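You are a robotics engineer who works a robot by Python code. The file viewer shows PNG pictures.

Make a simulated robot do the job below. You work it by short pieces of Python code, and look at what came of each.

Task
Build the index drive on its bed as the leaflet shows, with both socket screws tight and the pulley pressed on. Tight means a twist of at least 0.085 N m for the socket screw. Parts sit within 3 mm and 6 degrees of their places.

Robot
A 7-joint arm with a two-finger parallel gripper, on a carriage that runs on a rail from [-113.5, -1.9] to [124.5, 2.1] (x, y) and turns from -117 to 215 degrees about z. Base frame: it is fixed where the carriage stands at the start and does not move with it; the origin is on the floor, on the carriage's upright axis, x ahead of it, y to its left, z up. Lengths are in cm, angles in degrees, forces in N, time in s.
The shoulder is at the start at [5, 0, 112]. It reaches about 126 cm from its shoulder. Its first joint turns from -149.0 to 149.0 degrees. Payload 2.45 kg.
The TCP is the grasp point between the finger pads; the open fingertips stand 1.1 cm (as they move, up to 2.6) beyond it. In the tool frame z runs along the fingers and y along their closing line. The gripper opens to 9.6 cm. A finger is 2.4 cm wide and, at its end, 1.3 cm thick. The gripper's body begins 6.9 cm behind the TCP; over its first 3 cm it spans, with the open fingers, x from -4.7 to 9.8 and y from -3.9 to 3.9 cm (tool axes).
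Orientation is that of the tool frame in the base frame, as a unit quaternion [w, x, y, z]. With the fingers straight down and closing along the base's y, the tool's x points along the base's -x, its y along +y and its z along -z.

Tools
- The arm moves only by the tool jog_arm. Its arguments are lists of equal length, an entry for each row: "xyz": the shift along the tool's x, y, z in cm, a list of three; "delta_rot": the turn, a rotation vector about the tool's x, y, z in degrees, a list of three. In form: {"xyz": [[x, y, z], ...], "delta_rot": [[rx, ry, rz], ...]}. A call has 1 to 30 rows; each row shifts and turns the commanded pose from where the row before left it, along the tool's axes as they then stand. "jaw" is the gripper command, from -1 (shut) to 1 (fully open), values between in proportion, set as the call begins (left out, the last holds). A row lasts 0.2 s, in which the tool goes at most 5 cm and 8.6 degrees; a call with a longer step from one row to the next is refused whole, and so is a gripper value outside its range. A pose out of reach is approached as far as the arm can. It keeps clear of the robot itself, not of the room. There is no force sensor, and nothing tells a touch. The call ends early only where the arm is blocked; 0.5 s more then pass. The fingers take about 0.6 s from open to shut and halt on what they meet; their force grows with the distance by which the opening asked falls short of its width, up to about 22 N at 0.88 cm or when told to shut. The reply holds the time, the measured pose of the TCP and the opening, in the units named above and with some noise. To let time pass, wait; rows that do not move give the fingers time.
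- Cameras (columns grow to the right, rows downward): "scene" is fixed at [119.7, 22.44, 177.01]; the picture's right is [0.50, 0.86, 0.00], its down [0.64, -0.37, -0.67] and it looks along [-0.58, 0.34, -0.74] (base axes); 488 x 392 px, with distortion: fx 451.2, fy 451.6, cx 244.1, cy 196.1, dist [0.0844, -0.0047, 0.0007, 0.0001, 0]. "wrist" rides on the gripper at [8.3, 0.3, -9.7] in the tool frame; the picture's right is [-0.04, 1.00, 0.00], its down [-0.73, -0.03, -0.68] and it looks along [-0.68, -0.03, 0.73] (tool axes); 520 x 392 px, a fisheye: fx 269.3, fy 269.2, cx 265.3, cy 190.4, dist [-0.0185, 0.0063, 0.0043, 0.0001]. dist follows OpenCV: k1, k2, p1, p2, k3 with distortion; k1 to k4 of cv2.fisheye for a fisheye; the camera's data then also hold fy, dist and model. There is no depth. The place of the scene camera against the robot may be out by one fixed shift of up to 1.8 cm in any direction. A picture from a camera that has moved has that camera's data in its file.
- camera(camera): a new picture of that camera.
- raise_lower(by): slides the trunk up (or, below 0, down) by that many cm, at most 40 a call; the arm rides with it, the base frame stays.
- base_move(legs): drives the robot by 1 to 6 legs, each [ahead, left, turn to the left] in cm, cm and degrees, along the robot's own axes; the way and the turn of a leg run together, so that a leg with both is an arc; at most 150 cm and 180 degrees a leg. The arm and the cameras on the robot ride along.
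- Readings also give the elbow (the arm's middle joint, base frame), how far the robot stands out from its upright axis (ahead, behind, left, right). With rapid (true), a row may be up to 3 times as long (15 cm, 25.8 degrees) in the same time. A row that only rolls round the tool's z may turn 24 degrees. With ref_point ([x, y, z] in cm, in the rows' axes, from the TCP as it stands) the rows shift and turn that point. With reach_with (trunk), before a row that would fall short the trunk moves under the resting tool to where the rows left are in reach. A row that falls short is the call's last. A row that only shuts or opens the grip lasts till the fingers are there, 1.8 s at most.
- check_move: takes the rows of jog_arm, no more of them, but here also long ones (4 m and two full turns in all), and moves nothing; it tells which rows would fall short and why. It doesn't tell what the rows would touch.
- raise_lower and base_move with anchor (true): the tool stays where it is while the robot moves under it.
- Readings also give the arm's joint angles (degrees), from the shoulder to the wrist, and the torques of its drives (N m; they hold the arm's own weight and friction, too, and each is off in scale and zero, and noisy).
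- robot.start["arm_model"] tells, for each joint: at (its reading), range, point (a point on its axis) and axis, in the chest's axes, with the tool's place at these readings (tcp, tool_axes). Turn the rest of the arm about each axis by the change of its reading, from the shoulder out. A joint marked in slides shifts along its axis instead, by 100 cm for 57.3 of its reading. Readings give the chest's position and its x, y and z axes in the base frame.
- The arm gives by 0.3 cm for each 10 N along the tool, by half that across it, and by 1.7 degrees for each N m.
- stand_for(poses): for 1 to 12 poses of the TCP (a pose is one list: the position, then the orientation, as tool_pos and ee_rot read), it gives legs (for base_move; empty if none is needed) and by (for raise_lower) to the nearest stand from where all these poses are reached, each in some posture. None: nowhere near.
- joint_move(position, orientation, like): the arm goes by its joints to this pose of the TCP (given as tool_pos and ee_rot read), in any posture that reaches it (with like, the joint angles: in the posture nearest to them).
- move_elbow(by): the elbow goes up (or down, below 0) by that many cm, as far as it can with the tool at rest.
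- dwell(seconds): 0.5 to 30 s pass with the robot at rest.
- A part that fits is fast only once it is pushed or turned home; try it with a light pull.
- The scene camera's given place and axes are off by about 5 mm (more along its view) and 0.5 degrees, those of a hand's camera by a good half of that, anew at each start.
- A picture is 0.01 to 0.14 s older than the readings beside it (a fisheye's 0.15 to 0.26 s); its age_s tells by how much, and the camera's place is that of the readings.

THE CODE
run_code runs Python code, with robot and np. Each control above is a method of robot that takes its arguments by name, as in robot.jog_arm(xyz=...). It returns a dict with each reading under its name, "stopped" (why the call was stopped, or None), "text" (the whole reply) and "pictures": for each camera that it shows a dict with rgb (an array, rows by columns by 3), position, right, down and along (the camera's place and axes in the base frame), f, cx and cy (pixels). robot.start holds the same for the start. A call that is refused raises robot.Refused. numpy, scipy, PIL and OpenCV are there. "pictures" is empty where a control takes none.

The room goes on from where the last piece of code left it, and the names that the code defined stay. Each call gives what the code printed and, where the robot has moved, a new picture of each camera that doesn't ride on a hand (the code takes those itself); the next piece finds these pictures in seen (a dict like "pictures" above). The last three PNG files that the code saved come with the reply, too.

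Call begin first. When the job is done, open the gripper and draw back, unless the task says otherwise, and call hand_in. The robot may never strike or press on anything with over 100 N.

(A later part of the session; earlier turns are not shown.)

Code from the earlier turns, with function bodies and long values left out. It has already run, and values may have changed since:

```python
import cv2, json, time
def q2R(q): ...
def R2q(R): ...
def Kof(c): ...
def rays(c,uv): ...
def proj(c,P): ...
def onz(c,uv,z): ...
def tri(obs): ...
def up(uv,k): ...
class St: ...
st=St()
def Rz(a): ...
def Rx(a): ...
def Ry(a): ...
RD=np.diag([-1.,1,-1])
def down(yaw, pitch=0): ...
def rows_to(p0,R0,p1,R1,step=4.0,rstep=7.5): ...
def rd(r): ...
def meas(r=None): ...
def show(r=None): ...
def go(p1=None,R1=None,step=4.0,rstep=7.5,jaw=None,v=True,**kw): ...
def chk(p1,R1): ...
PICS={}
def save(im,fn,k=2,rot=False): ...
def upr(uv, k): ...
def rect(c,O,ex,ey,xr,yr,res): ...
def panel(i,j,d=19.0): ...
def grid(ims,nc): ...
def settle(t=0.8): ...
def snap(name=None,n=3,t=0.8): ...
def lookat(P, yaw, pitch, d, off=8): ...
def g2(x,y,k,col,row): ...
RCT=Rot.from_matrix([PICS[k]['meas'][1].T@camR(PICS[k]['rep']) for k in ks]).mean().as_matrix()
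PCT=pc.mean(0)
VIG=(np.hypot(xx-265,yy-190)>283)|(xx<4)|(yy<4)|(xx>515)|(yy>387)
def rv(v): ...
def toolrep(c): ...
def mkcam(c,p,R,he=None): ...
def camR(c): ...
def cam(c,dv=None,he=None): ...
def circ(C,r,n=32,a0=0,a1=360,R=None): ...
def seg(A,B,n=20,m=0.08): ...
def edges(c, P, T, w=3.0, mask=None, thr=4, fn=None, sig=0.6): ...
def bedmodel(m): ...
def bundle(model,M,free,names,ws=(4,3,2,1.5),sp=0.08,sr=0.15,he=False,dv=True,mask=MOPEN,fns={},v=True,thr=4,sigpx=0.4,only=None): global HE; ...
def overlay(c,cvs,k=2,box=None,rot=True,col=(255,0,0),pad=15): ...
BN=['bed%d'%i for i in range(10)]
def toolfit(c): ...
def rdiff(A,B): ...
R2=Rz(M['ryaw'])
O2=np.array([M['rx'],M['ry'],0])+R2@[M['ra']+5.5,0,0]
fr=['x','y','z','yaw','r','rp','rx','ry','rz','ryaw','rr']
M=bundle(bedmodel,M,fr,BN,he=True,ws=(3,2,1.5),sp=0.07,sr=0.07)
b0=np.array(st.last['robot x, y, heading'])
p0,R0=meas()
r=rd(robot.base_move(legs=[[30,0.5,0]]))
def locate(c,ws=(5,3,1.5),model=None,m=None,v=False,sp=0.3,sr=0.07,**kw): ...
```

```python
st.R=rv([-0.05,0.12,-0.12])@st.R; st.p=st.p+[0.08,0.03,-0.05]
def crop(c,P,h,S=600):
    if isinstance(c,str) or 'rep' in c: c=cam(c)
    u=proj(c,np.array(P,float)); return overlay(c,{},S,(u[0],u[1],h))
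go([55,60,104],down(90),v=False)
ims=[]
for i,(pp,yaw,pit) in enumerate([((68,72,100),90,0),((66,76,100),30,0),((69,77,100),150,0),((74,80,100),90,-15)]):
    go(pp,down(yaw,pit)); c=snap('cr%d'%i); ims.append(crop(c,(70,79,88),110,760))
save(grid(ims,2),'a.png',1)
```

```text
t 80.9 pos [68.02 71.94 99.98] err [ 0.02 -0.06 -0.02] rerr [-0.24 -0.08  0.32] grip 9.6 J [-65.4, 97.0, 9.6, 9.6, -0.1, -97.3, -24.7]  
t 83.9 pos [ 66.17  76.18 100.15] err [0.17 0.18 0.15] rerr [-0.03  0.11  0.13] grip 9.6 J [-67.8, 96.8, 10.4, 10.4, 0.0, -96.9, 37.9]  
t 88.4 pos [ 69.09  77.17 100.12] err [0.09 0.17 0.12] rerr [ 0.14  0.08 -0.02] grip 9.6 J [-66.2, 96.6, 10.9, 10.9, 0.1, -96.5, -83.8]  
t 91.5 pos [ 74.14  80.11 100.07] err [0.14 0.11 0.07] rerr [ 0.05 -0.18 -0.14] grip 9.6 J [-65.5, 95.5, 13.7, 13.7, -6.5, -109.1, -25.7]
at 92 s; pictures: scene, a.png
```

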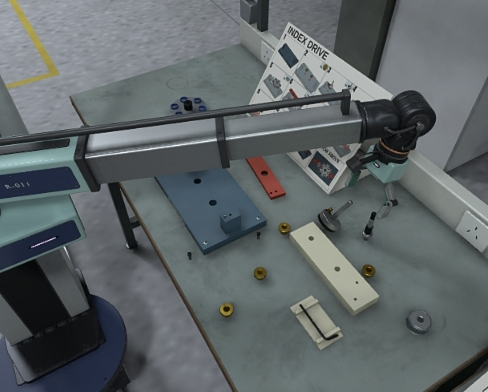

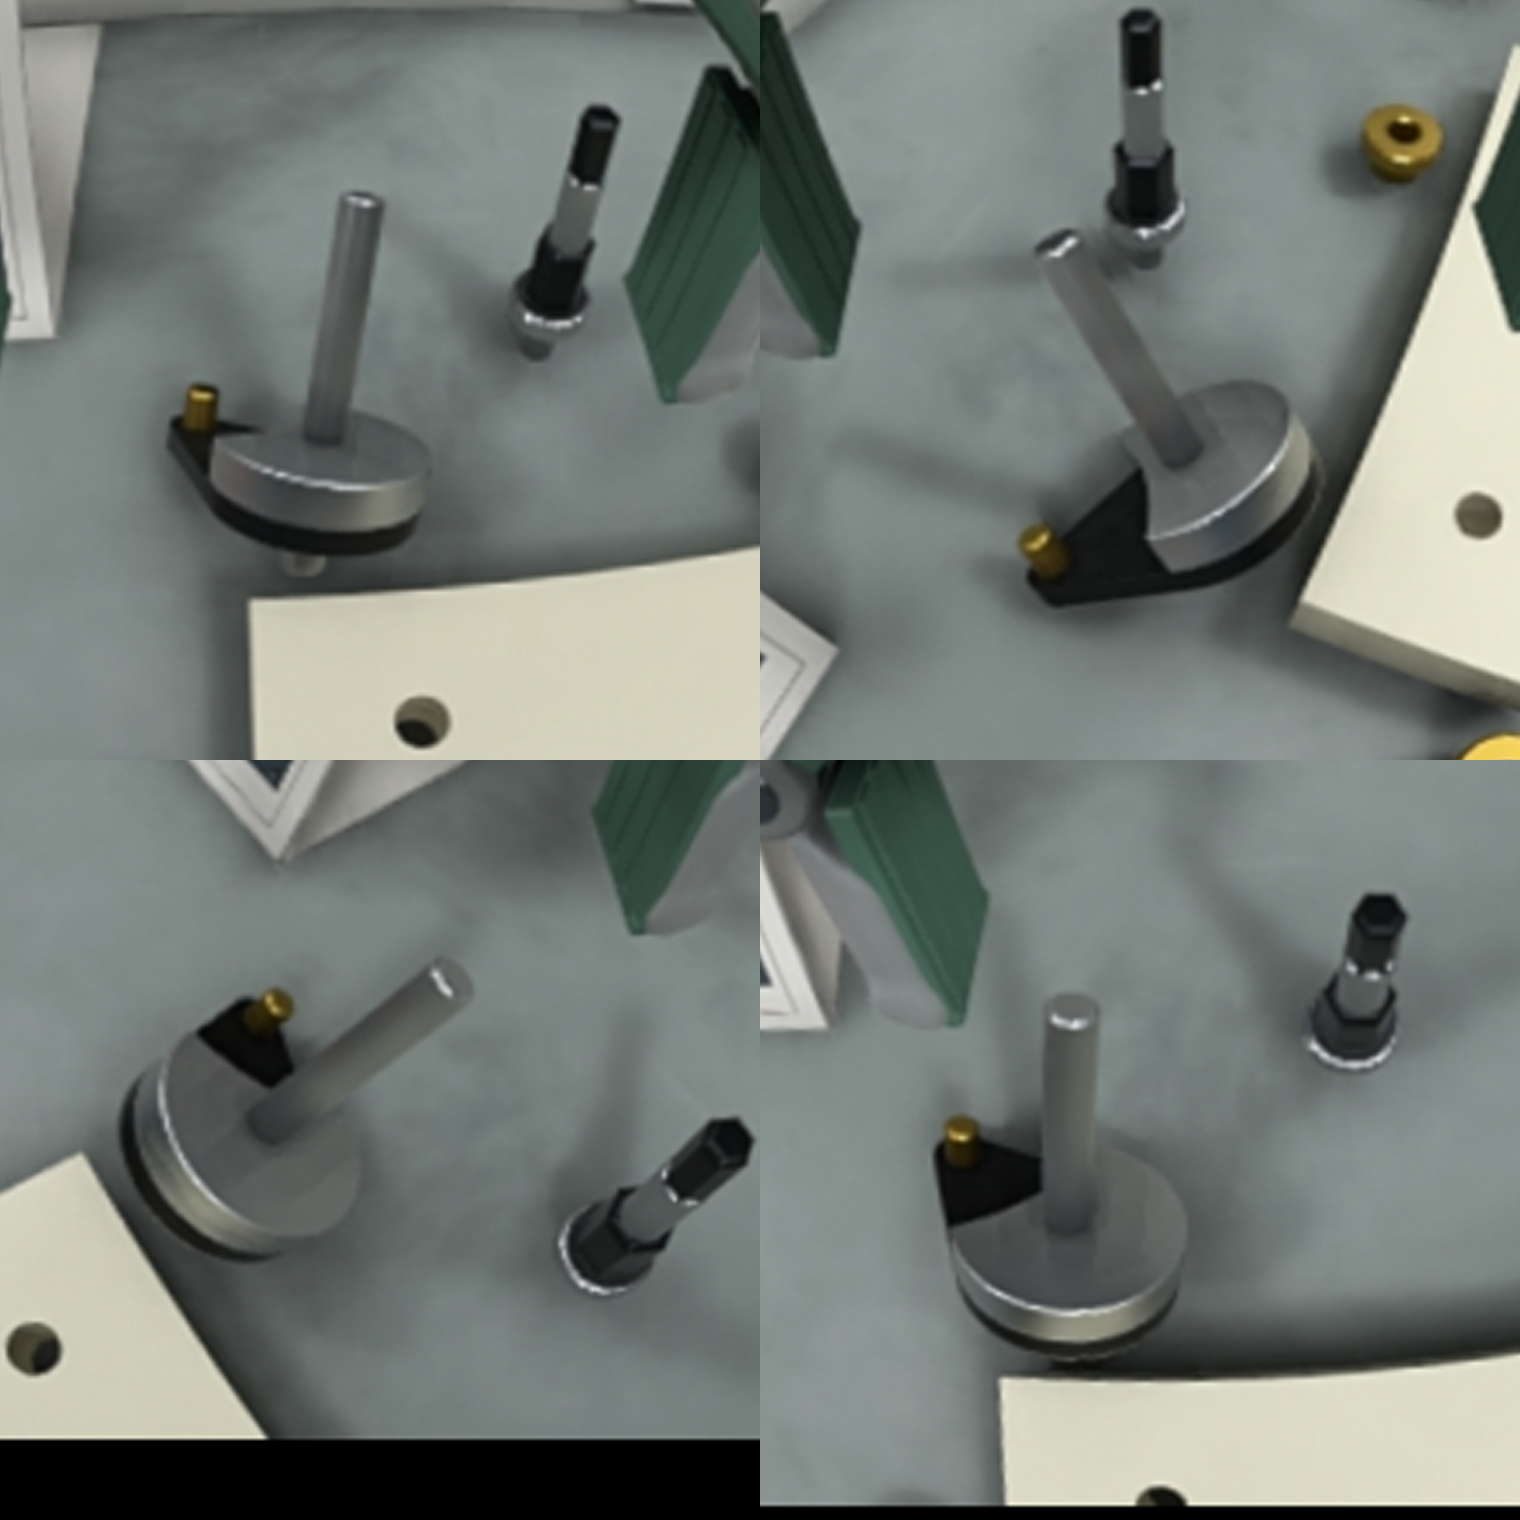

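```python
ims=[]
go([76,70,102],down(90),v=False)
for nm,pp,yaw,pit,T,h in [('b4',(82,74,96),80,0,(84,76,86),70),('pul',(95,74,96),60,0,(98,77,86),50),('key',(87,57,95),90,-10,(87.5,59,87),100),('key2',(85,58,95),0,0,(87.5,59,87),100),('b1',(75,43,93),30,0,(76,43,86),40),('b2',(71,53,93),60,0,(71.5,54,86),40)]:
    go([pp[0],pp[1],max(pp[2],st.p[2])],down(yaw,pit),v=False); go(pp); c=snap(nm); ims.append(crop(c,T,h,520))
save(grid(ims,3),'a.png',1)
```

```text
t 95.3 pos [82.19 74.01 96.08] err [0.19 0.01 0.08] rerr [-0.07  0.09  0.02] grip 9.6 J [-57.4, 93.8, 11.9, 11.9, 0.1, -93.9, -22.5]  
t 97.6 pos [95.01 74.08 96.11] err [0.01 0.08 0.11] rerr [-0.3  -0.17  0.16] grip 9.6 J [-50.9, 93.5, 14.0, 14.0, -0.2, -93.6, -9.0]  
t 100.8 pos [87.13 57.04 95.14] err [0.13 0.04 0.14] rerr [ 0.1  -0.33 -0.05] grip 9.6 J [-49.3, 93.2, 9.6, 9.6, -6.7, -100.5, -41.3]  
t 104.9 pos [85.1  58.14 95.03] err [0.1  0.14 0.03] rerr [0.23 0.   0.  ] grip 9.6 J [-49.1, 93.6, 8.6, 8.6, 0.2, -93.4, 49.2]  
t 107.9 pos [75.16 43.07 93.12] err [0.16 0.07 0.12] rerr [ 0.08  0.14 -0.09] grip 9.6 J [-46.8, 92.7, 3.5, 3.5, 0.2, -92.7, 17.0]  
t 110.4 pos [71.1  53.15 93.09] err [0.1  0.15 0.09] rerr [-0.16  0.04  0.  ] grip 9.6 J [-55.9, 92.5, 5.1, 5.1, -0.1, -92.6, -4.1]
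at 111 s; pictures: scene, a.png
```

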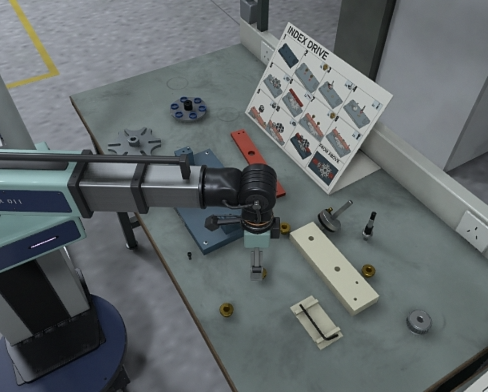

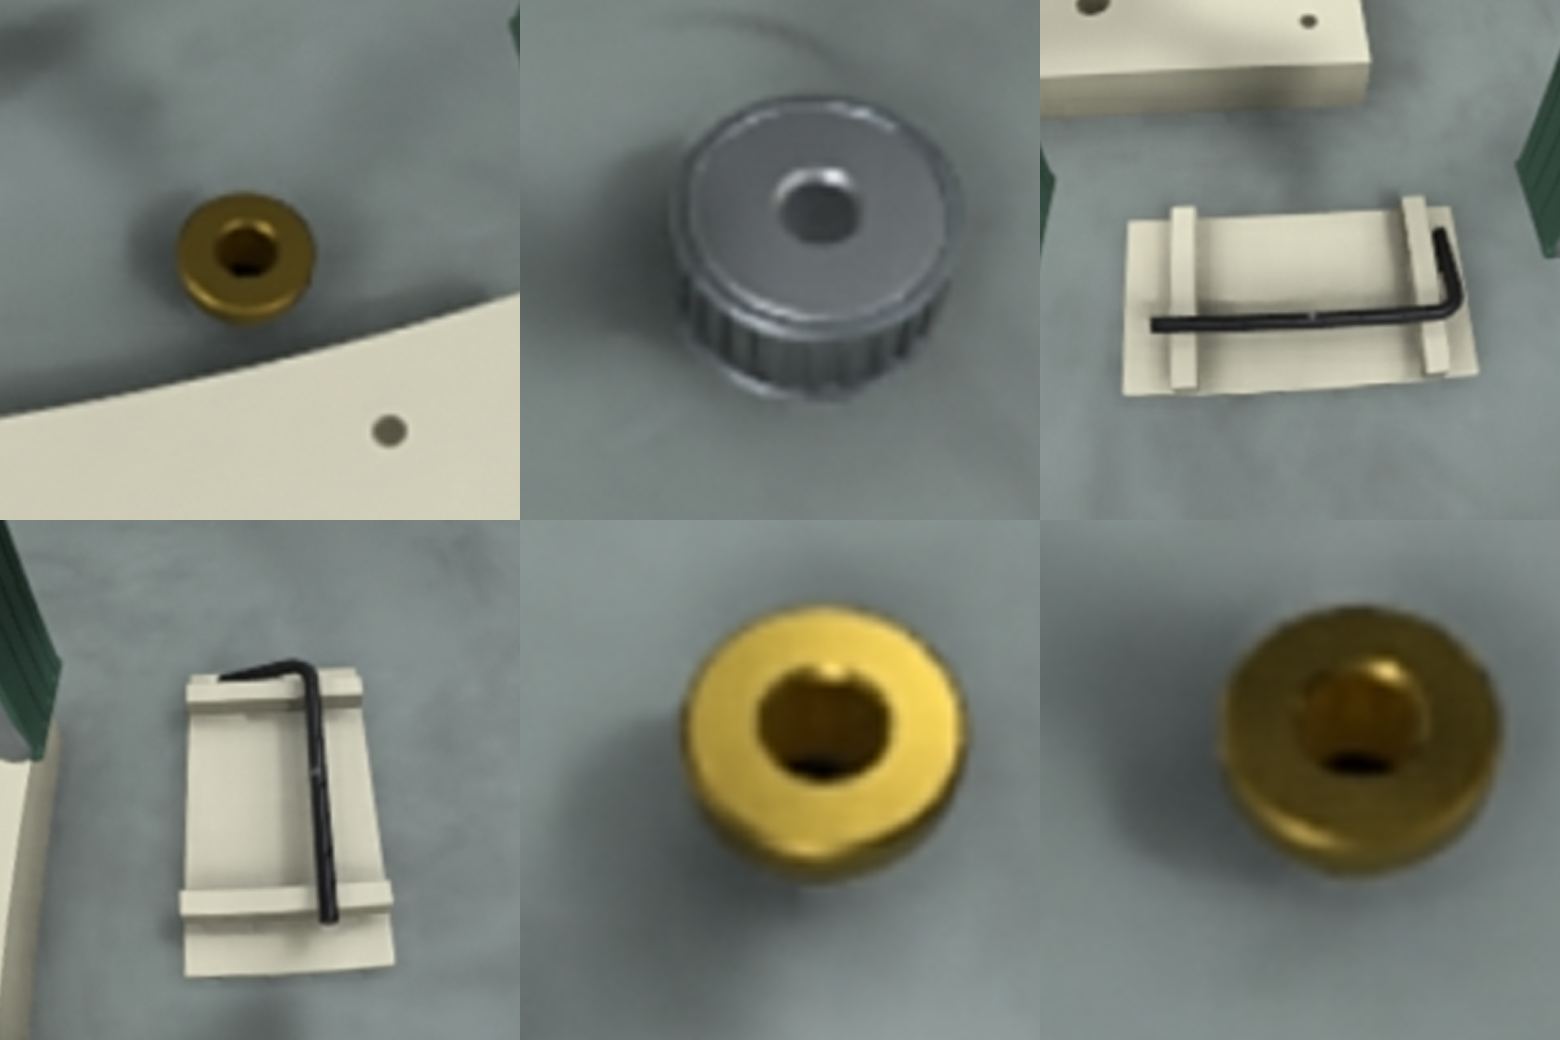

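```python
def jaw(w=None,j=None,v=True):
    j=(w/4.8-1) if j is None else j
    r=rd(robot.jog_arm(xyz=[[0,0,0]],delta_rot=[[0,0,0]],jaw=float(j))); st.jaw=j
    r=settle(0.5)
    if v: print('grip',r['grip_width'],r['stopped'] or '')
    return r
go([72,53,100],down(90),v=False)
ims=[]
for w in (9.6,6,4,2.8,1.0,0):
    jaw(w); c=snap('jaw%g'%w,t=0); ims.append(overlay(c,{},520,(260,190,130 if w>5 else 80)))
save(grid(ims,3),'a.png',1)
def tcam(c):
    if isinstance(c,str): c=PICS[c]
    return mkcam(c,np.zeros(3),np.eye(3))
print(tcam(c)['position'])
```

```text
grip 9.6 
grip 5.99 
grip 3.98 
grip 2.78 
grip 1.01 
grip 0.01 
[ 7.971  0.478 -9.859]
at 120 s; pictures: scene, a.png
```

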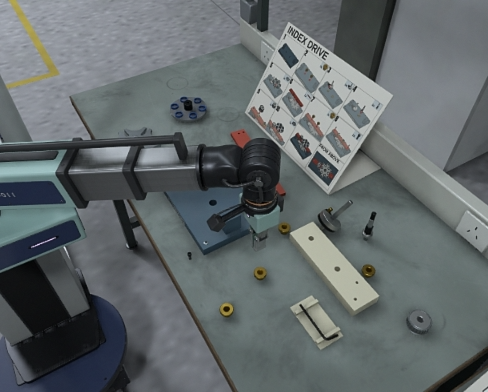

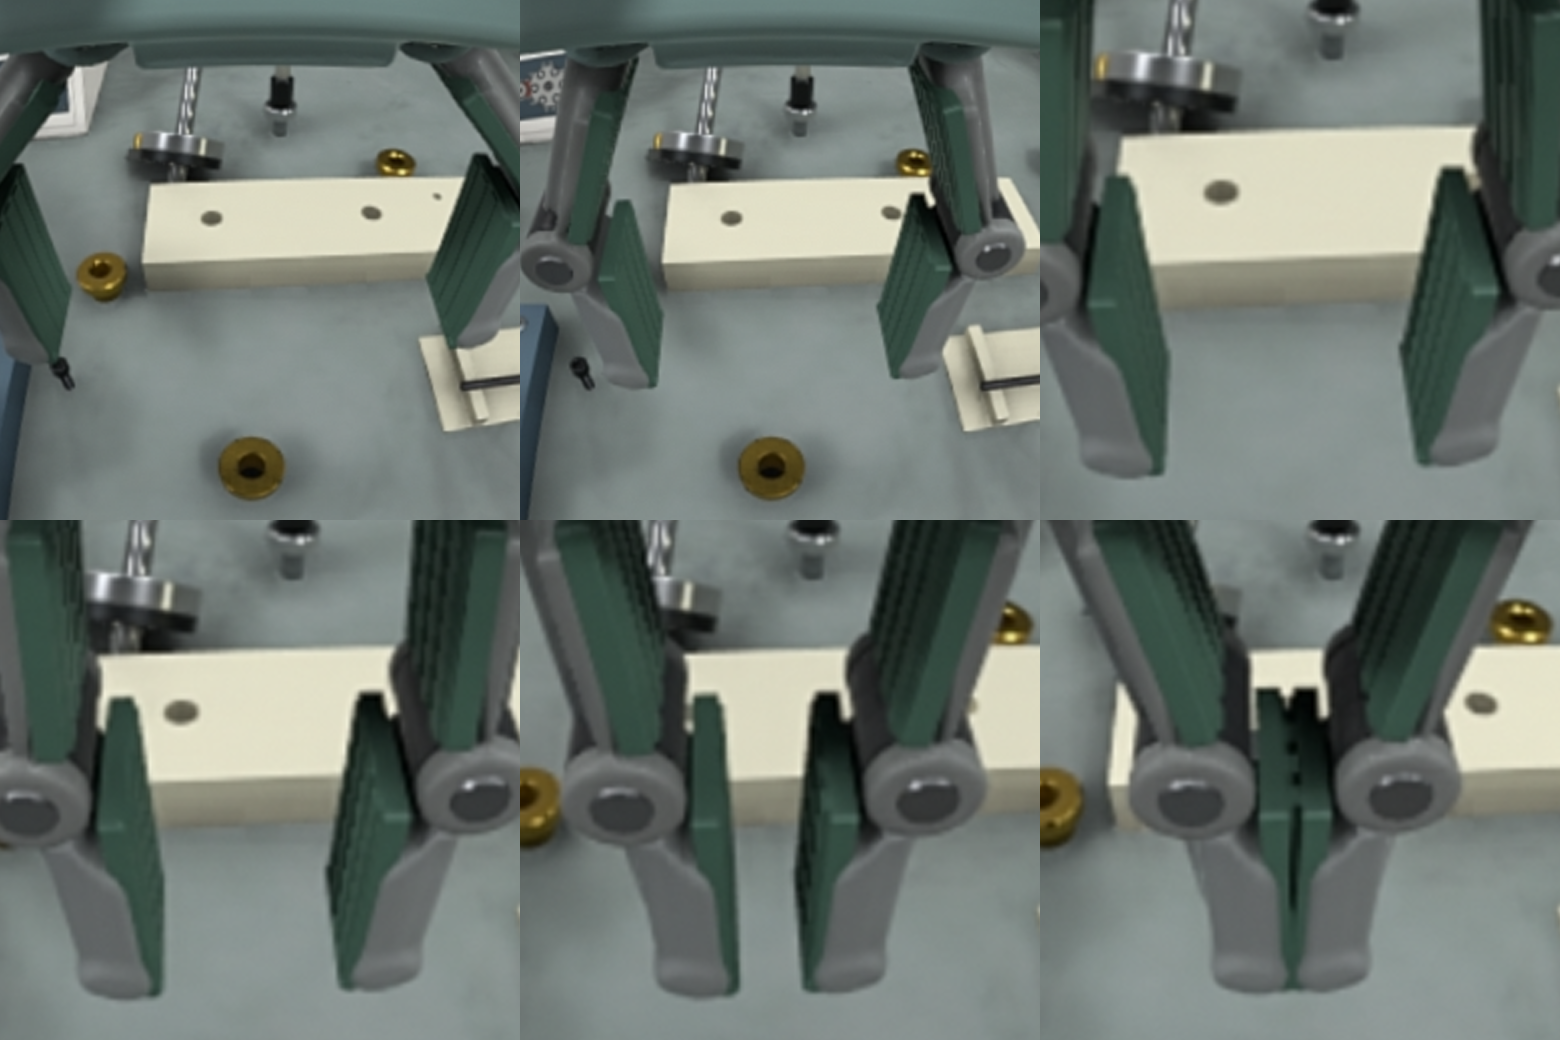

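```python
def uncrop(X,Y,box,S):
    cx,cy,h=box; kk=S/(2*h); return np.array([cx-h+(S-1-X+0.5)/kk,cy-h+(S-1-Y+0.5)/kk])
def onplane(c,uv,ax,val):
    d=rays(c,uv)[0]; t=(val-c['position'][ax])/d[ax]; return c['position']+t*d
tc=tcam('jaw0')
for w,h,pts in [(9.6,130,[(55,362),(70,290),(447,346),(428,280)]),(6,130,[(135,385),(143,315),(375,376),(358,310)]),(4,80,[(125,472),(130,355),(377,462),(360,348)]),(2.8,80,[(161,474),(164,358),(340,467),(328,353)]),(1,80,[(218,472),(218,358),(285,470),(276,355)])]:
    print(w)
    for i,a in enumerate(pts):
        uv=uncrop(*a,(260,190,h),520); print('   ',onplane(tc,uv,1,w/2*(1 if i<2 else -1)),onplane(tc,uv,0,1.1*(1 if i%2==0 else -1)))
```

```text
9.6
    [1.359 4.8   0.75 ] [1.1   4.969 1.165]
    [-0.905  4.8    0.771] [-1.1    4.895  1.005]
    [ 1.18  -4.8    0.887] [ 1.1   -4.862  1.013]
    [-0.919 -4.8    0.796] [-1.1   -4.908  1.013]
6
    [1.347 3.    1.846] [1.1   3.094 2.282]
    [-0.999  3.     2.032] [-1.1    3.028  2.166]
    [ 1.451 -3.     1.63 ] [ 1.1   -3.187  2.249]
    [-0.892 -3.     1.959] [-1.1   -3.081  2.236]
4
    [1.222 2.    2.357] [1.1   2.028 2.578]
    [-1.115  2.     2.371] [-1.1    1.998  2.351]
    [ 1.261 -2.     2.247] [ 1.1   -2.06   2.538]
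    [-1.016 -2.     2.238] [-1.1   -2.023  2.351]
2.8
    [1.449 1.4   2.027] [1.1   1.449 2.663]
    [-0.999  1.4    2.324] [-1.1    1.41   2.461]
    [ 1.31  -1.4    2.257] [ 1.1   -1.459  2.638]
    [-0.8   -1.4    2.053] [-1.1   -1.464  2.461]
1
    [ 4.728  0.5   -3.959] [1.1   0.525 2.64 ]
    [ 27.486   0.5   -36.453] [-1.1    0.467  2.502]
    [ 1.499 -0.5    1.925] [ 1.1   -0.56   2.652]
    [-0.679 -0.5    1.894] [-1.1   -0.548  2.466]
at 120 s; pictures: none, as the robot has not moved
```

```python
def TIP(w): return float(np.interp(w,[0,1,2.8,4,6,8,9.6],[2.53,2.57,2.56,2.46,2.2,1.7,1.08]))
jaw(9.6)
ims=[]
for nm,pp,yaw,pit in [('b2a',(71,49.5,90.5),90,10),('b2b',(67,54,90.5),0,0),('b2c',(75,53,90.5),170,10)]:
    go([st.p[0],st.p[1],97],v=False); go([pp[0],pp[1],97],down(yaw,pit),v=False)
    if nm=='b2b': pp=(68,54,94)
    go(pp); c=snap(nm); ims.append(crop(c,(71.5,54,86.3),45,520))
go([st.p[0],st.p[1],97],v=False)
save(grid(ims,3),'a.png',1)
```

```text
grip 9.56 
t 123.7 pos [71.1  49.52 90.61] err [0.1  0.02 0.11] rerr [-0.02 -0.07 -0.09] grip 9.56 J [-51.7, 89.9, 3.4, 3.4, 6.1, -82.0, -38.6]  
t 129.2 pos [68.27 53.94 94.2 ] err [ 0.27 -0.06  0.2 ] rerr [ 0.   -0.23  0.23] grip 9.56 J [-58.6, 93.5, 4.8, 4.8, -0.1, -93.4, 58.4]  
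t 136.9 pos [75.11 53.16 90.52] err [0.11 0.16 0.02] rerr [ 0.26 -0.11 -0.05] grip 9.56 J [-50.1, 89.9, 6.2, 6.2, 8.6, -94.7, -119.5]
at 139 s; pictures: scene, a.png
```

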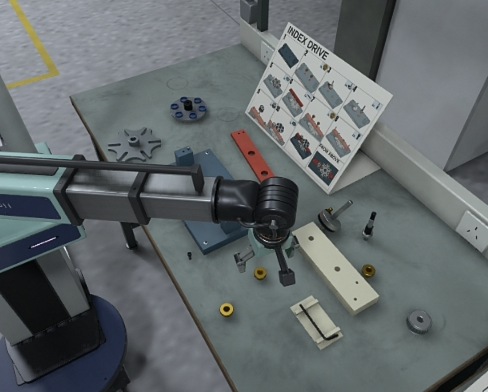

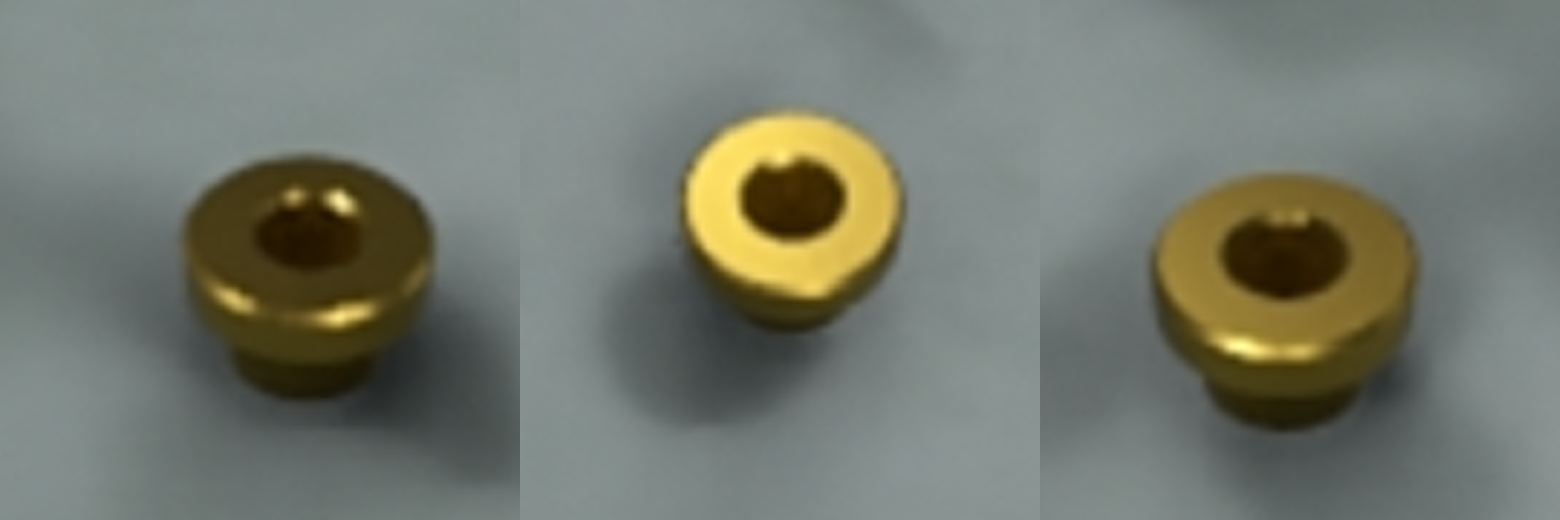

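```python
names=list(PICS); names=names[names.index('cr0'):]
for k in names:
    if k.startswith('jaw') and k!='jaw0': continue
    c=PICS[k]; p,R=toolrep(c); print(k.ljust(6),c['cmd'][0],p-c['cmd'][0],c['meas'][0]-c['cmd'][0],rdiff(R,c['cmd'][1]).round(2))
def azi(c,C,R=None):
    d=c['position']-np.array(C); 
    if R is not None: d=R.T@d
    return np.degrees(np.arctan2(d[1],d[0]))
def bushmodel(m,c):
    C=np.array([m['x'],m['y'],m['z']]); a=azi(c,C); z=np.array([0,0,1.])
    return dict(top=circ(C,m['R'],24,a+95,a+265),fb=circ(C-z*m['t'],m['R'],6,a+45,a+80),fb2=circ(C-z*m['t'],m['R'],6,a-80,a-45),bot=circ(C-z*m['H'],m['r'],10,a-55,a+55),bore=circ(C,m['rb'],10,a-80,a+80))
B2=dict(x=71.3,y=53.6,z=87.2,R=1.4,t=0.7,H=1.9,r=0.95,rb=0.65)
P,e=tri([(cam('b2a'),uncrop(310,228,(*proj(cam('b2a'),[71.5,54,86.3]),45),520)),(cam('b2b'),uncrop(793-520,198,(*proj(cam('b2b'),[71.5,54,86.3]),45),520)),(cam('b2c'),uncrop(1286-1040,254,(*proj(cam('b2c'),[71.5,54,86.3]),45),520))]); print(P,e)
B2.update(x=P[0],y=P[1],z=P[2])
PICS['b2']['skip']=('bot',);PICS['jaw9.6']['skip']=('bot',)
B2=bundle(bushmodel,B2,list(B2),['b2a','b2b','b2c','b2','jaw9.6'],ws=(4,3,2,1.5),sp=0.07,sr=0.07)
save(grid([overlay(k,bushmodel(B2,cam(k)),500,'auto') for k in ['b2a','b2b','b2c']],3),'a.png',1)
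```

```text
cr0    [ 68.  72. 100.] [ 0.016  0.013 -0.018] [ 0.04 -0.08 -0.03] [-0.29 -0.07  0.18]
cr1    [ 66.  76. 100.] [0.112 0.061 0.083] [0.16 0.18 0.16] [-0.    0.08  0.05]
cr2    [ 69.  77. 100.] [-0.075 -0.014 -0.102] [0.09 0.17 0.12] [ 0.19 -0.   -0.05]
cr3    [ 74.  80. 100.] [-0.072  0.061  0.015] [0.15 0.1  0.06] [-0.03  0.01 -0.12]
b4     [82. 74. 96.] [-0.116  0.092  0.041] [0.16 0.01 0.07] [0.01 0.12 0.01]
pul    [95. 74. 96.] [0.078 0.001 0.137] [-0.01  0.08  0.11] [-0.26 -0.08 -0.06]
key    [87. 57. 95.] [-0.018 -0.021  0.054] [0.13 0.03 0.14] [ 0.11 -0.16 -0.11]
key2   [85. 58. 95.] [0.079 0.042 0.   ] [0.1  0.13 0.03] [0.24 0.01 0.06]
b1     [75. 43. 93.] [0.102 0.067 0.092] [0.17 0.08 0.12] [ 0.12  0.15 -0.14]
b2     [71. 53. 93.] [0.077 0.216 0.191] [0.11 0.14 0.1 ] [-0.1  -0.   -0.08]
jaw0   [ 72.  53. 100.] [-0.071 -0.009 -0.008] [-0.06 -0.1  -0.03] [ 0.06 -0.03 -0.04]
b2a    [71.  49.5 90.5] [0.103 0.008 0.105] [0.1  0.01 0.1 ] [-0.17 -0.06 -0.15]
b2b    [68. 54. 94.] [0.09  0.144 0.137] [ 0.29 -0.07  0.19] [-0.03 -0.16  0.19]
b2c    [75.  53.  90.5] [-0.031  0.033  0.053] [0.1  0.15 0.01] [ 0.02 -0.24 -0.07]
[72.059 53.762 86.967] [0.35, 0.57, 0.81]
x=72.067(0.034) y=53.751(0.038) z=86.910(0.060) R=1.471(0.007) t=0.660(0.028) H=1.810(0.045) r=0.996(0.028) rb=0.645(0.008)
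   b2a 56 med|e| 0.12 [ 0.007  0.015 -0.008  0.004 -0.001 -0.   ]
   b2b 53 med|e| 0.15 [-0.003 -0.072  0.072 -0.013 -0.007 -0.005]
   b2c 56 med|e| 0.13 [ 0.014  0.055  0.012  0.006  0.005 -0.003]
   b2 43 med|e| 0.14 [-0.058 -0.045 -0.067 -0.007  0.01  -0.   ]
   jaw9.6 46 med|e| 0.14 [ 0.04   0.047 -0.009  0.012 -0.009 -0.   ]
at 139 s; pictures: a.png
```

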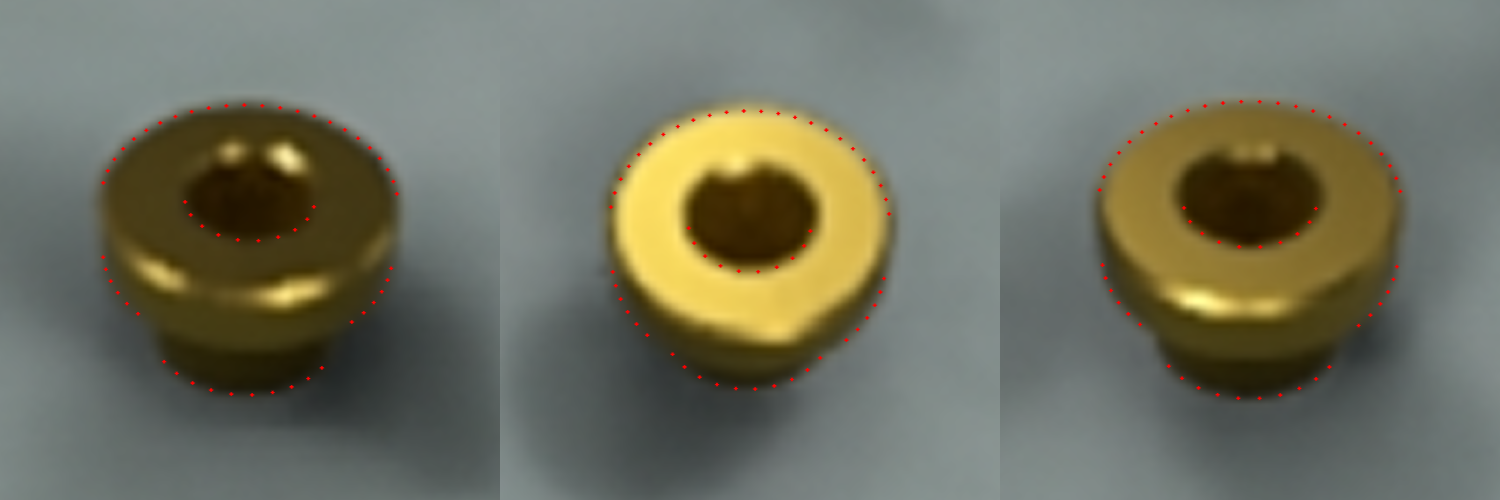

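```python
st.p=st.p+[0.03,0.04,0.04]
ZB=85.12
def bedT(*v,m=None):
    m=m or M; return np.array([m['x'],m['y'],m['z']])+Rz(m['yaw'])@np.array(v,float)
_bm=bedmodel
def bedmodel(m):
    cv=_bm(m); T=lambda *v:bedT(*v,m=m)
    for s,n in((-1,'L'),(1,'R')):
        x0,x1,y,h=s*m['p']-m['px'],s*m['p']+m['px'],m['py'],m['h']
        cv[n+'1']=seg(T(x0,-y,h),T(x1,-y,h),6,0.15); cv[n+'2']=seg(T(x1,-y,h),T(x1,y,h),8,0.12); cv[n+'3']=seg(T(x1,y,h),T(x0,y,h),6,0.15); cv[n+'4']=seg(T(x0,y,h),T(x0,-y,h),8,0.12)
    return cv
M.update(px=1.3,py=2.0)
M=bundle(bedmodel,M,['px','py'],BN,dv=False,ws=(4,3,2),v=True)
save(grid([overlay(k,bedmodel(M),1.5) for k in ('bed0','bed1')],2),'a.png',1)
def hull(mask,c,P,dil=2):
    u=proj(c,np.array(P,float)); u=np.clip(u,-2000,2000); h=cv2.convexHull(np.round(u).astype(np.int32)); cv2.fillConvexPoly(mask,h,1); 
    if dil: cv2.polylines(mask,[h],True,1,2*dil)
def gmask(c,dil=2):
    tc=tcam(c); w=c['grip']; t=TIP(w); m=np.zeros((392,520),np.uint8); m[VIG]=1; m[282:,90:435]=1
    for s in(-1,1):
        hull(m,tc,[(x,s*y,z) for x in(-1.2,1.2) for y in(w/2,w/2+1.15) for z in(t,t-3.9)],dil)
        K=[(x,s*(w/2+1.15)+0.8*np.cos(a),t-4.1+0.8*np.sin(a)) for x in(-1.3,1.4) for a in np.arange(0,6.3,0.5)]
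        hull(m,tc,K,dil); hull(m,tc,K+[(x,s*y,-6.6) for x in(-1.3,1.3) for y in(1.2,3.3)],dil)
    return m
ims=[]
for k in('jaw9.6','jaw4','jaw1'):
    im=PICS[k]['rgb'].copy(); im[gmask(PICS[k])>0,0]=255; ims.append(im[::-1,::-1])
save(grid(ims,3),'b.png',1)
BUSH=dict(B2); BUSH.update(z=86.95,H=1.83)
go([72.07,53.75,97],down(90),v=False); jaw(5.5); go([72.07,53.75,91])
c=snap('g'); c['mask']=gmask(c); b=bundle(bushmodel,BUSH,['x','y'],[c],dv=False)
```

```text
px=1.389(0.004) py=2.201(0.005)
   bed0 276 med|e| 0.10 
   bed1 242 med|e| 0.12 
   bed2 213 med|e| 0.12 
   bed3 253 med|e| 0.09 
   bed4 265 med|e| 0.15 
   bed5 228 med|e| 0.12 
   bed6 203 med|e| 0.10 
   bed7 172 med|e| 0.12 
   bed8 184 med|e| 0.12 
   bed9 239 med|e| 0.12 
grip 5.47 
t 143.3 pos [72.15 53.76 90.91] err [ 0.08  0.01 -0.09] rerr [ 0.08 -0.24  0.  ] grip 5.45 J [-55.4, 90.6, 5.3, 5.3, -0.2, -90.4, -34.6]  
x=72.048(0.008) y=53.707(0.007)
    49 med|e| 0.21
at 144 s; pictures: scene, a.png, b.png
```

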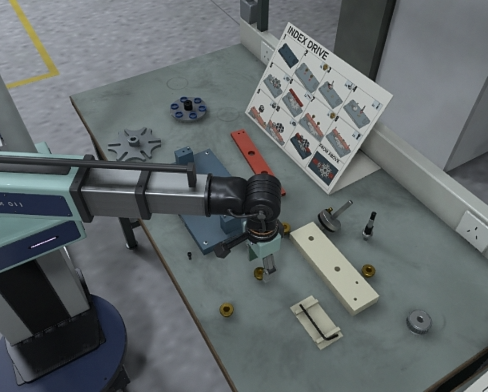

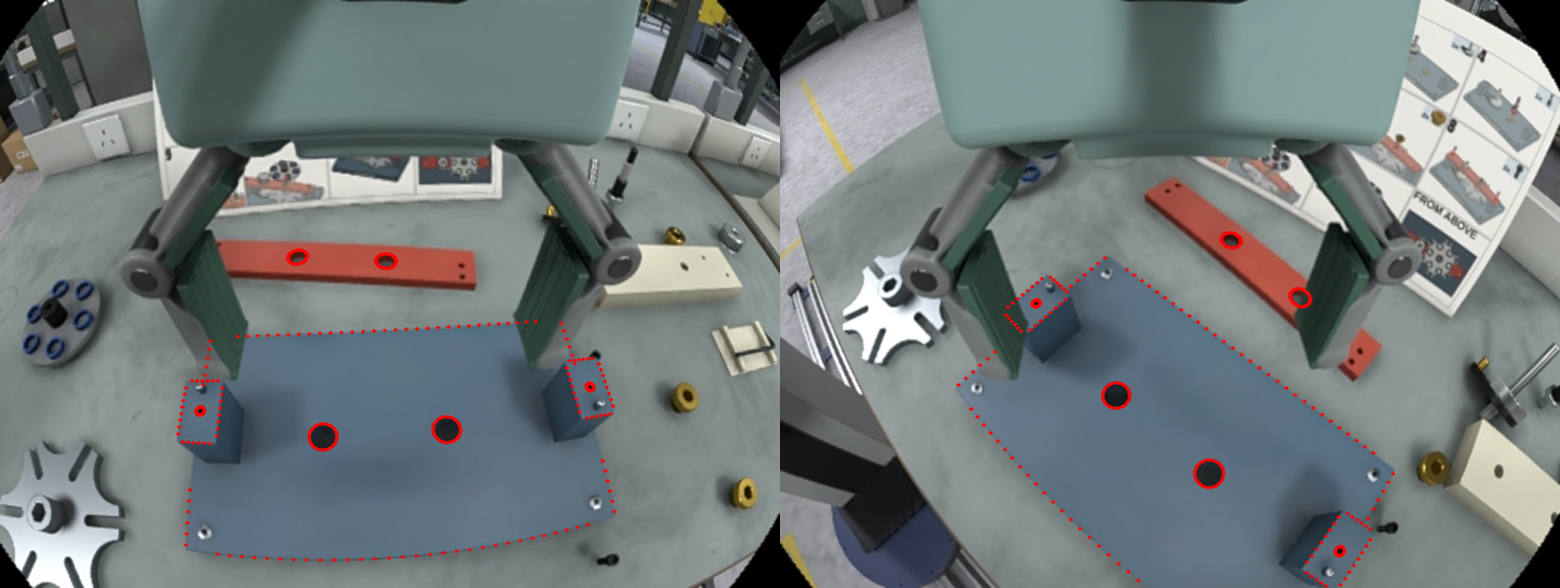

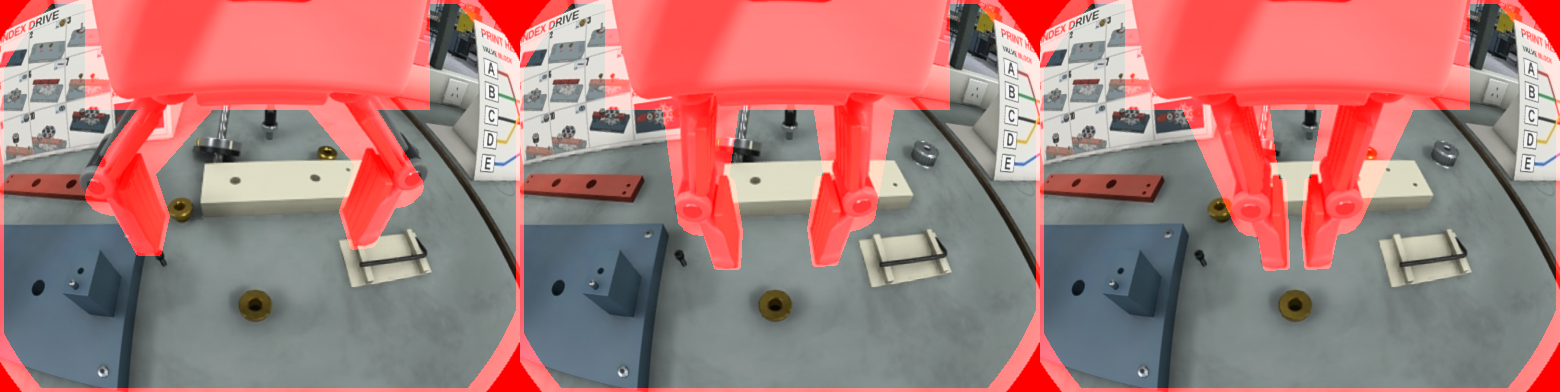

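```python
def inhand(c,model,m,free,ws=(4,2.5,1.5),v=True,mask=None,**kw):
    # fit a part in an upright frame tied to the tool: origin TCP, x ahead (camera's look), y left, z up
    if isinstance(c,str): c=PICS[c]
    d={k:c[k] for k in c if k not in('dv','trep','mask')}; d['trep']=(np.zeros(3),RD.copy()); d['mask']=gmask(c,1) if mask is None else mask
    m=bundle(model,m,free,[d],dv=False,ws=ws,v=v,**kw); return m,d
go([72.05,53.73,88.65],step=1.0)
ims=[]
def bushhand(c,z=-1.7,free=('x','y','z')):
    h=dict(BUSH); h.update(x=0,y=0,z=z); h,d=inhand(c,bushmodel,h,list(free)); ims.append(overlay(d,bushmodel(h,cam(d)),390,'auto')); return h
bushhand(snap())
jaw(3.6); jaw(j=-1); bushhand(snap())
jaw(4.2); go(R1=down(180),rstep=8); jaw(3.6); bushhand(snap()); jaw(j=-1); bushhand(snap())
jaw(4.2); bushhand(snap()); go(R1=down(90),rstep=8); jaw(3.6); bushhand(snap()); jaw(j=-1); bushhand(snap('bh1'))
save(grid(ims,4),'a.png',1)
```

```text
t 145.2 pos [72.17 53.79 88.58] err [ 0.12  0.06 -0.07] rerr [ 0.08 -0.24  0.  ] grip 5.45 J [-55.4, 88.5, 5.3, 5.3, -0.2, -88.3, -34.6]  
x=-0.069(0.023) y=0.050(0.006) z=-1.694(0.033)
    54 med|e| 0.20 
grip 3.58 
grip 3.01 
x=-0.105(0.024) y=-0.007(0.007) z=-1.717(0.035)
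    42 med|e| 0.15 
grip 4.19 
t 153.4 pos [71.99 53.7  88.6 ] err [-0.06 -0.03 -0.05] rerr [ 0.11  0.11 -0.23] grip 4.19 J [-55.3, 88.5, 5.4, 5.4, 0.2, -88.4, -124.5]  
grip 3.58 
x=0.113(0.026) y=0.022(0.008) z=-1.849(0.039)
    50 med|e| 0.31 
grip 2.96 
x=0.068(0.028) y=-0.001(0.009) z=-1.779(0.041)
    42 med|e| 0.25 
grip 4.21 
x=0.097(0.025) y=-0.000(0.007) z=-1.826(0.037)
    52 med|e| 0.26 
t 162.4 pos [71.99 53.69 88.61] err [-0.06 -0.04 -0.04] rerr [-0.24 -0.24  0.  ] grip 4.21 J [-55.4, 88.5, 5.4, 5.4, -0.2, -88.4, -34.5]  
grip 3.61 
x=-0.054(0.024) y=0.070(0.006) z=-1.660(0.033)
    55 med|e| 0.26 
grip 2.95 
x=0.014(0.026) y=0.003(0.008) z=-1.759(0.037)
    41 med|e| 0.15
at 166 s; pictures: scene, a.png
```

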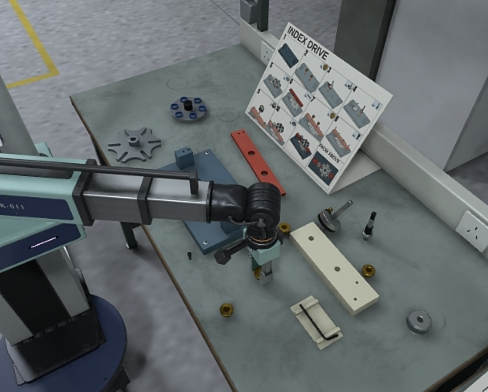

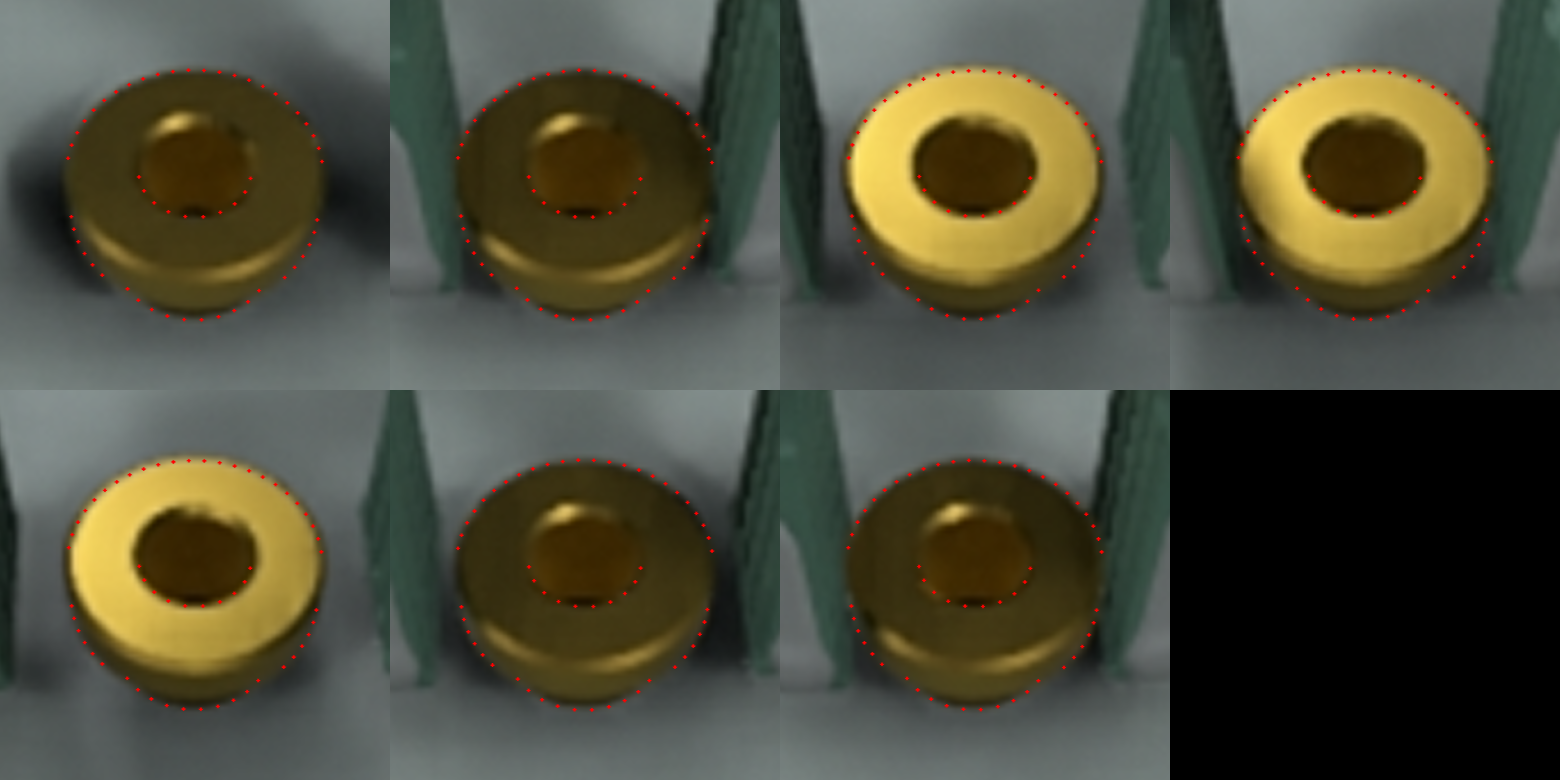

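```python
go(st.p+[0,0,1.5],step=0.75,v=False); go([st.p[0],st.p[1],98.5],v=False)
HA=bedT(-5.5,0,0); HB=bedT(3.5,0,0); print(HA,HB)
go([HA[0],HA[1],98.5],v=False); go([HA[0],HA[1],92.5],step=2)
def cylpts(C,r,z0,z1): return np.vstack([circ([C[0],C[1],z],r,16)[0] for z in(z0,z1)])
def handcam(c): return mkcam(c,np.zeros(3),RD.copy())
def bushmask(c,h):
    m=gmask(c); hc=handcam(c)
    hull(m,hc,cylpts((h['x'],h['y']),1.5,h['z'],h['z']-0.8),2); hull(m,hc,cylpts((h['x'],h['y']),1.0,h['z'],h['z']-1.85),2); return m
def hand2world(p,R,v): return p+R@RD@np.array(v,float)
def tilt(R): 
    z=-R[:,2]; return np.degrees([-z[1],z[0]])
c=snap('i0'); ims=[]; h=bushhand(c,-1.7,('x','y')); c['mask']=bushmask(c,h)
p,R=locate(c,v=True); tip=hand2world(p,R,[h['x'],h['y'],h['z']-1.83]); print('tip-hole',tip-HA,'tilt',tilt(R))
save(overlay(c,bedmodel(M),2.5),'a.png',1)
```

```text
[39.065 53.626 87.319] [48.063 53.8   87.319]
t 171.7 pos [39.24 53.58 92.52] err [ 0.175 -0.046  0.02 ] rerr [-0.24 -0.24  0.  ] grip 2.95 J [-85.9, 92.3, 2.1, 2.1, -0.2, -92.4, -4.0]  
x=-0.024(0.006) y=0.007(0.008)
    43 med|e| 0.20 

    187 med|e| 0.12 [ 0.039  0.012 -0.04   0.     0.047  0.084]
vs cmd [ 0.076  0.021 -0.06 ] [-0.04 -0.25 -0.07] dv [ 0.039  0.012 -0.04   0.     0.047  0.084]
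tip-hole [ 0.084 -0.005  1.591] tilt [-0.038 -0.246]
at 173 s; pictures: scene, a.png
```

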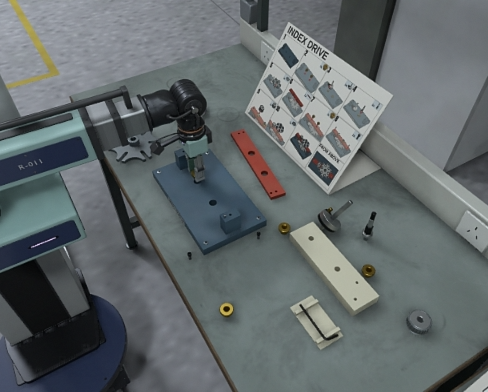

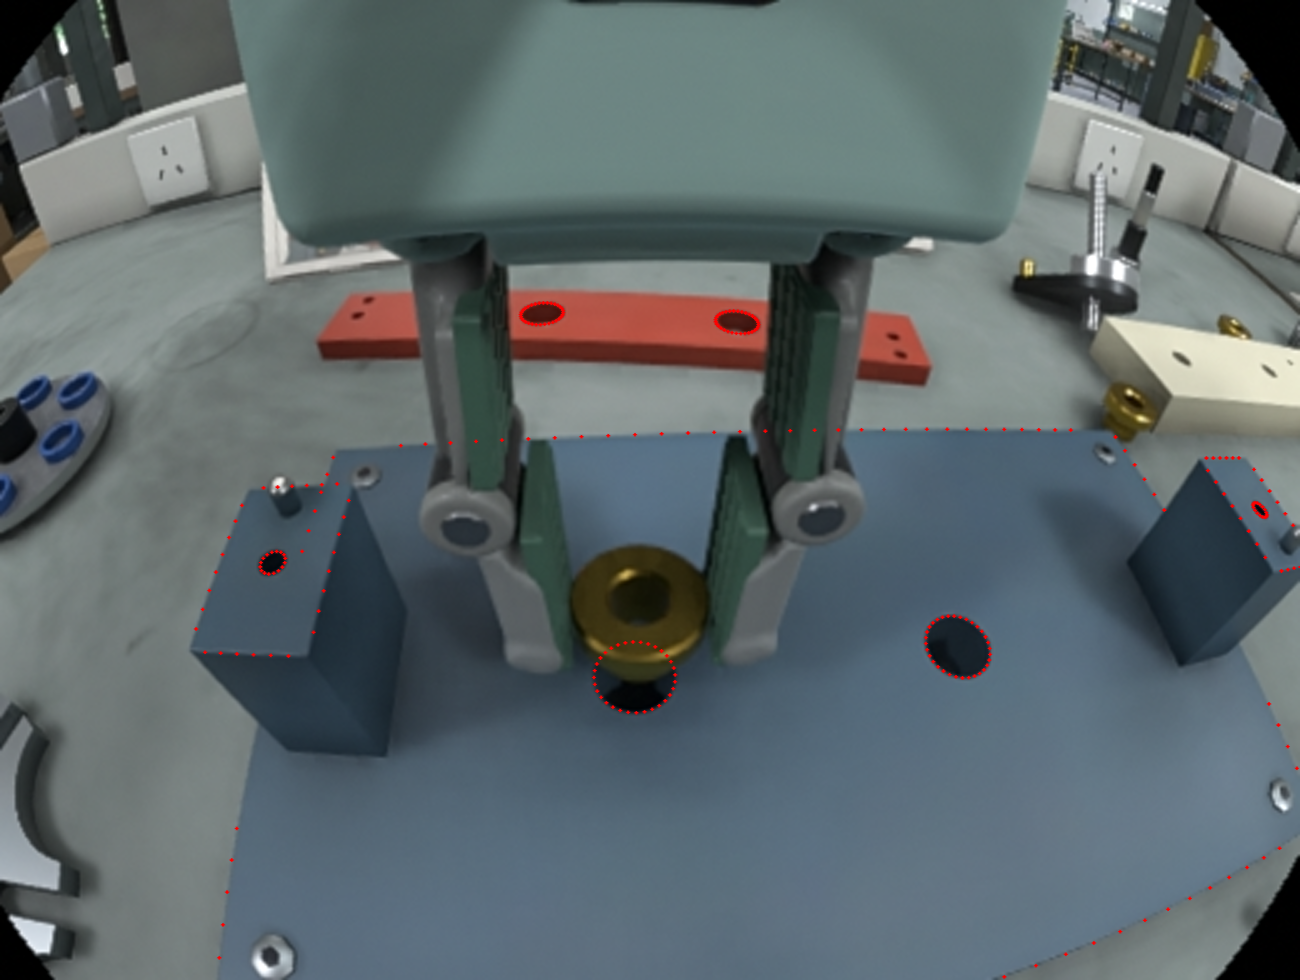

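```python
def look(maskfn=None,model=None,m=None,ws=(4,2.5,1.5),name='last',skip=None):
    c=snap(name,t=0.6); c['mask']=maskfn(c) if maskfn else gmask(c)
    if skip: c['skip']=skip
    bundle(model or bedmodel,m or M,[],[c],ws=ws,sp=0.3,sr=0.07,v=False); p,R=toolfit(c); return c,p,R
def servo(v,target,maskfn,tol=0.015,n=4,**kw):
    for i in range(n):
        c,p,R=look(maskfn,**kw); e=hand2world(p,R,v)-target; print('  servo err',e,'tilt',tilt(R).round(2))
        if np.hypot(*e[:2])<tol and abs(e[2])<0.06: break
        if i<n-1: go(st.p-e,v=False)
    return c,p,R
def lower(dzs,v,target,maskfn,lim=0.12,step=0.3,**kw):
    c,p,R=look(maskfn,**kw); off=p[2]-st.p[2]
    for dz in dzs:
        go(st.p-[0,0,dz],step=step,v=False); c,p,R=look(maskfn,**kw); lag=p[2]-st.p[2]-off
        print('  down %.2f'%dz,'pt',hand2world(p,R,v)-target,'lag %.3f'%lag,'tilt',tilt(R).round(2),'tq',st.last['joint torques'][1],'grip',st.last['grip_width'])
        if lag>lim: print('  contact'); break
    return c,p,R
v=[h['x'],0,-3.53]; mf=lambda c:bushmask(c,h)
servo(v,HA+[0,0,0.25],mf)
c,p,R=lower([0.3,0.25,0.25],v,HA,mf)
ims=[]; bushhand(c,-1.7,('x','y')); save(grid([ims[0],crop(c,HA,60,390)],2),'a.png',1.5)
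```

```text
servo err [ 0.091 -0.005  1.34 ] tilt [-0.04 -0.25]
  servo err [-0.041 -0.039 -0.023] tilt [-0.04 -0.22]
  servo err [ 0.008  0.055 -0.04 ] tilt [-0.05 -0.24]
  servo err [-0.035 -0.042  0.048] tilt [-0.07 -0.2 ]
  down 0.30 pt [-0.016 -0.037 -0.02 ] lag -0.017 tilt [-0.06 -0.22] tq 17.87 grip 2.95
  down 0.25 pt [-0.014 -0.035 -0.242] lag 0.012 tilt [-0.03 -0.18] tq 17.99 grip 2.95
  down 0.25 pt [-0.018 -0.023 -0.558] lag -0.054 tilt [-0.06 -0.25] tq 17.77 grip 2.95
x=-0.034(0.007) y=0.021(0.009)
    32 med|e| 0.17
at 181 s; pictures: scene, a.png
```

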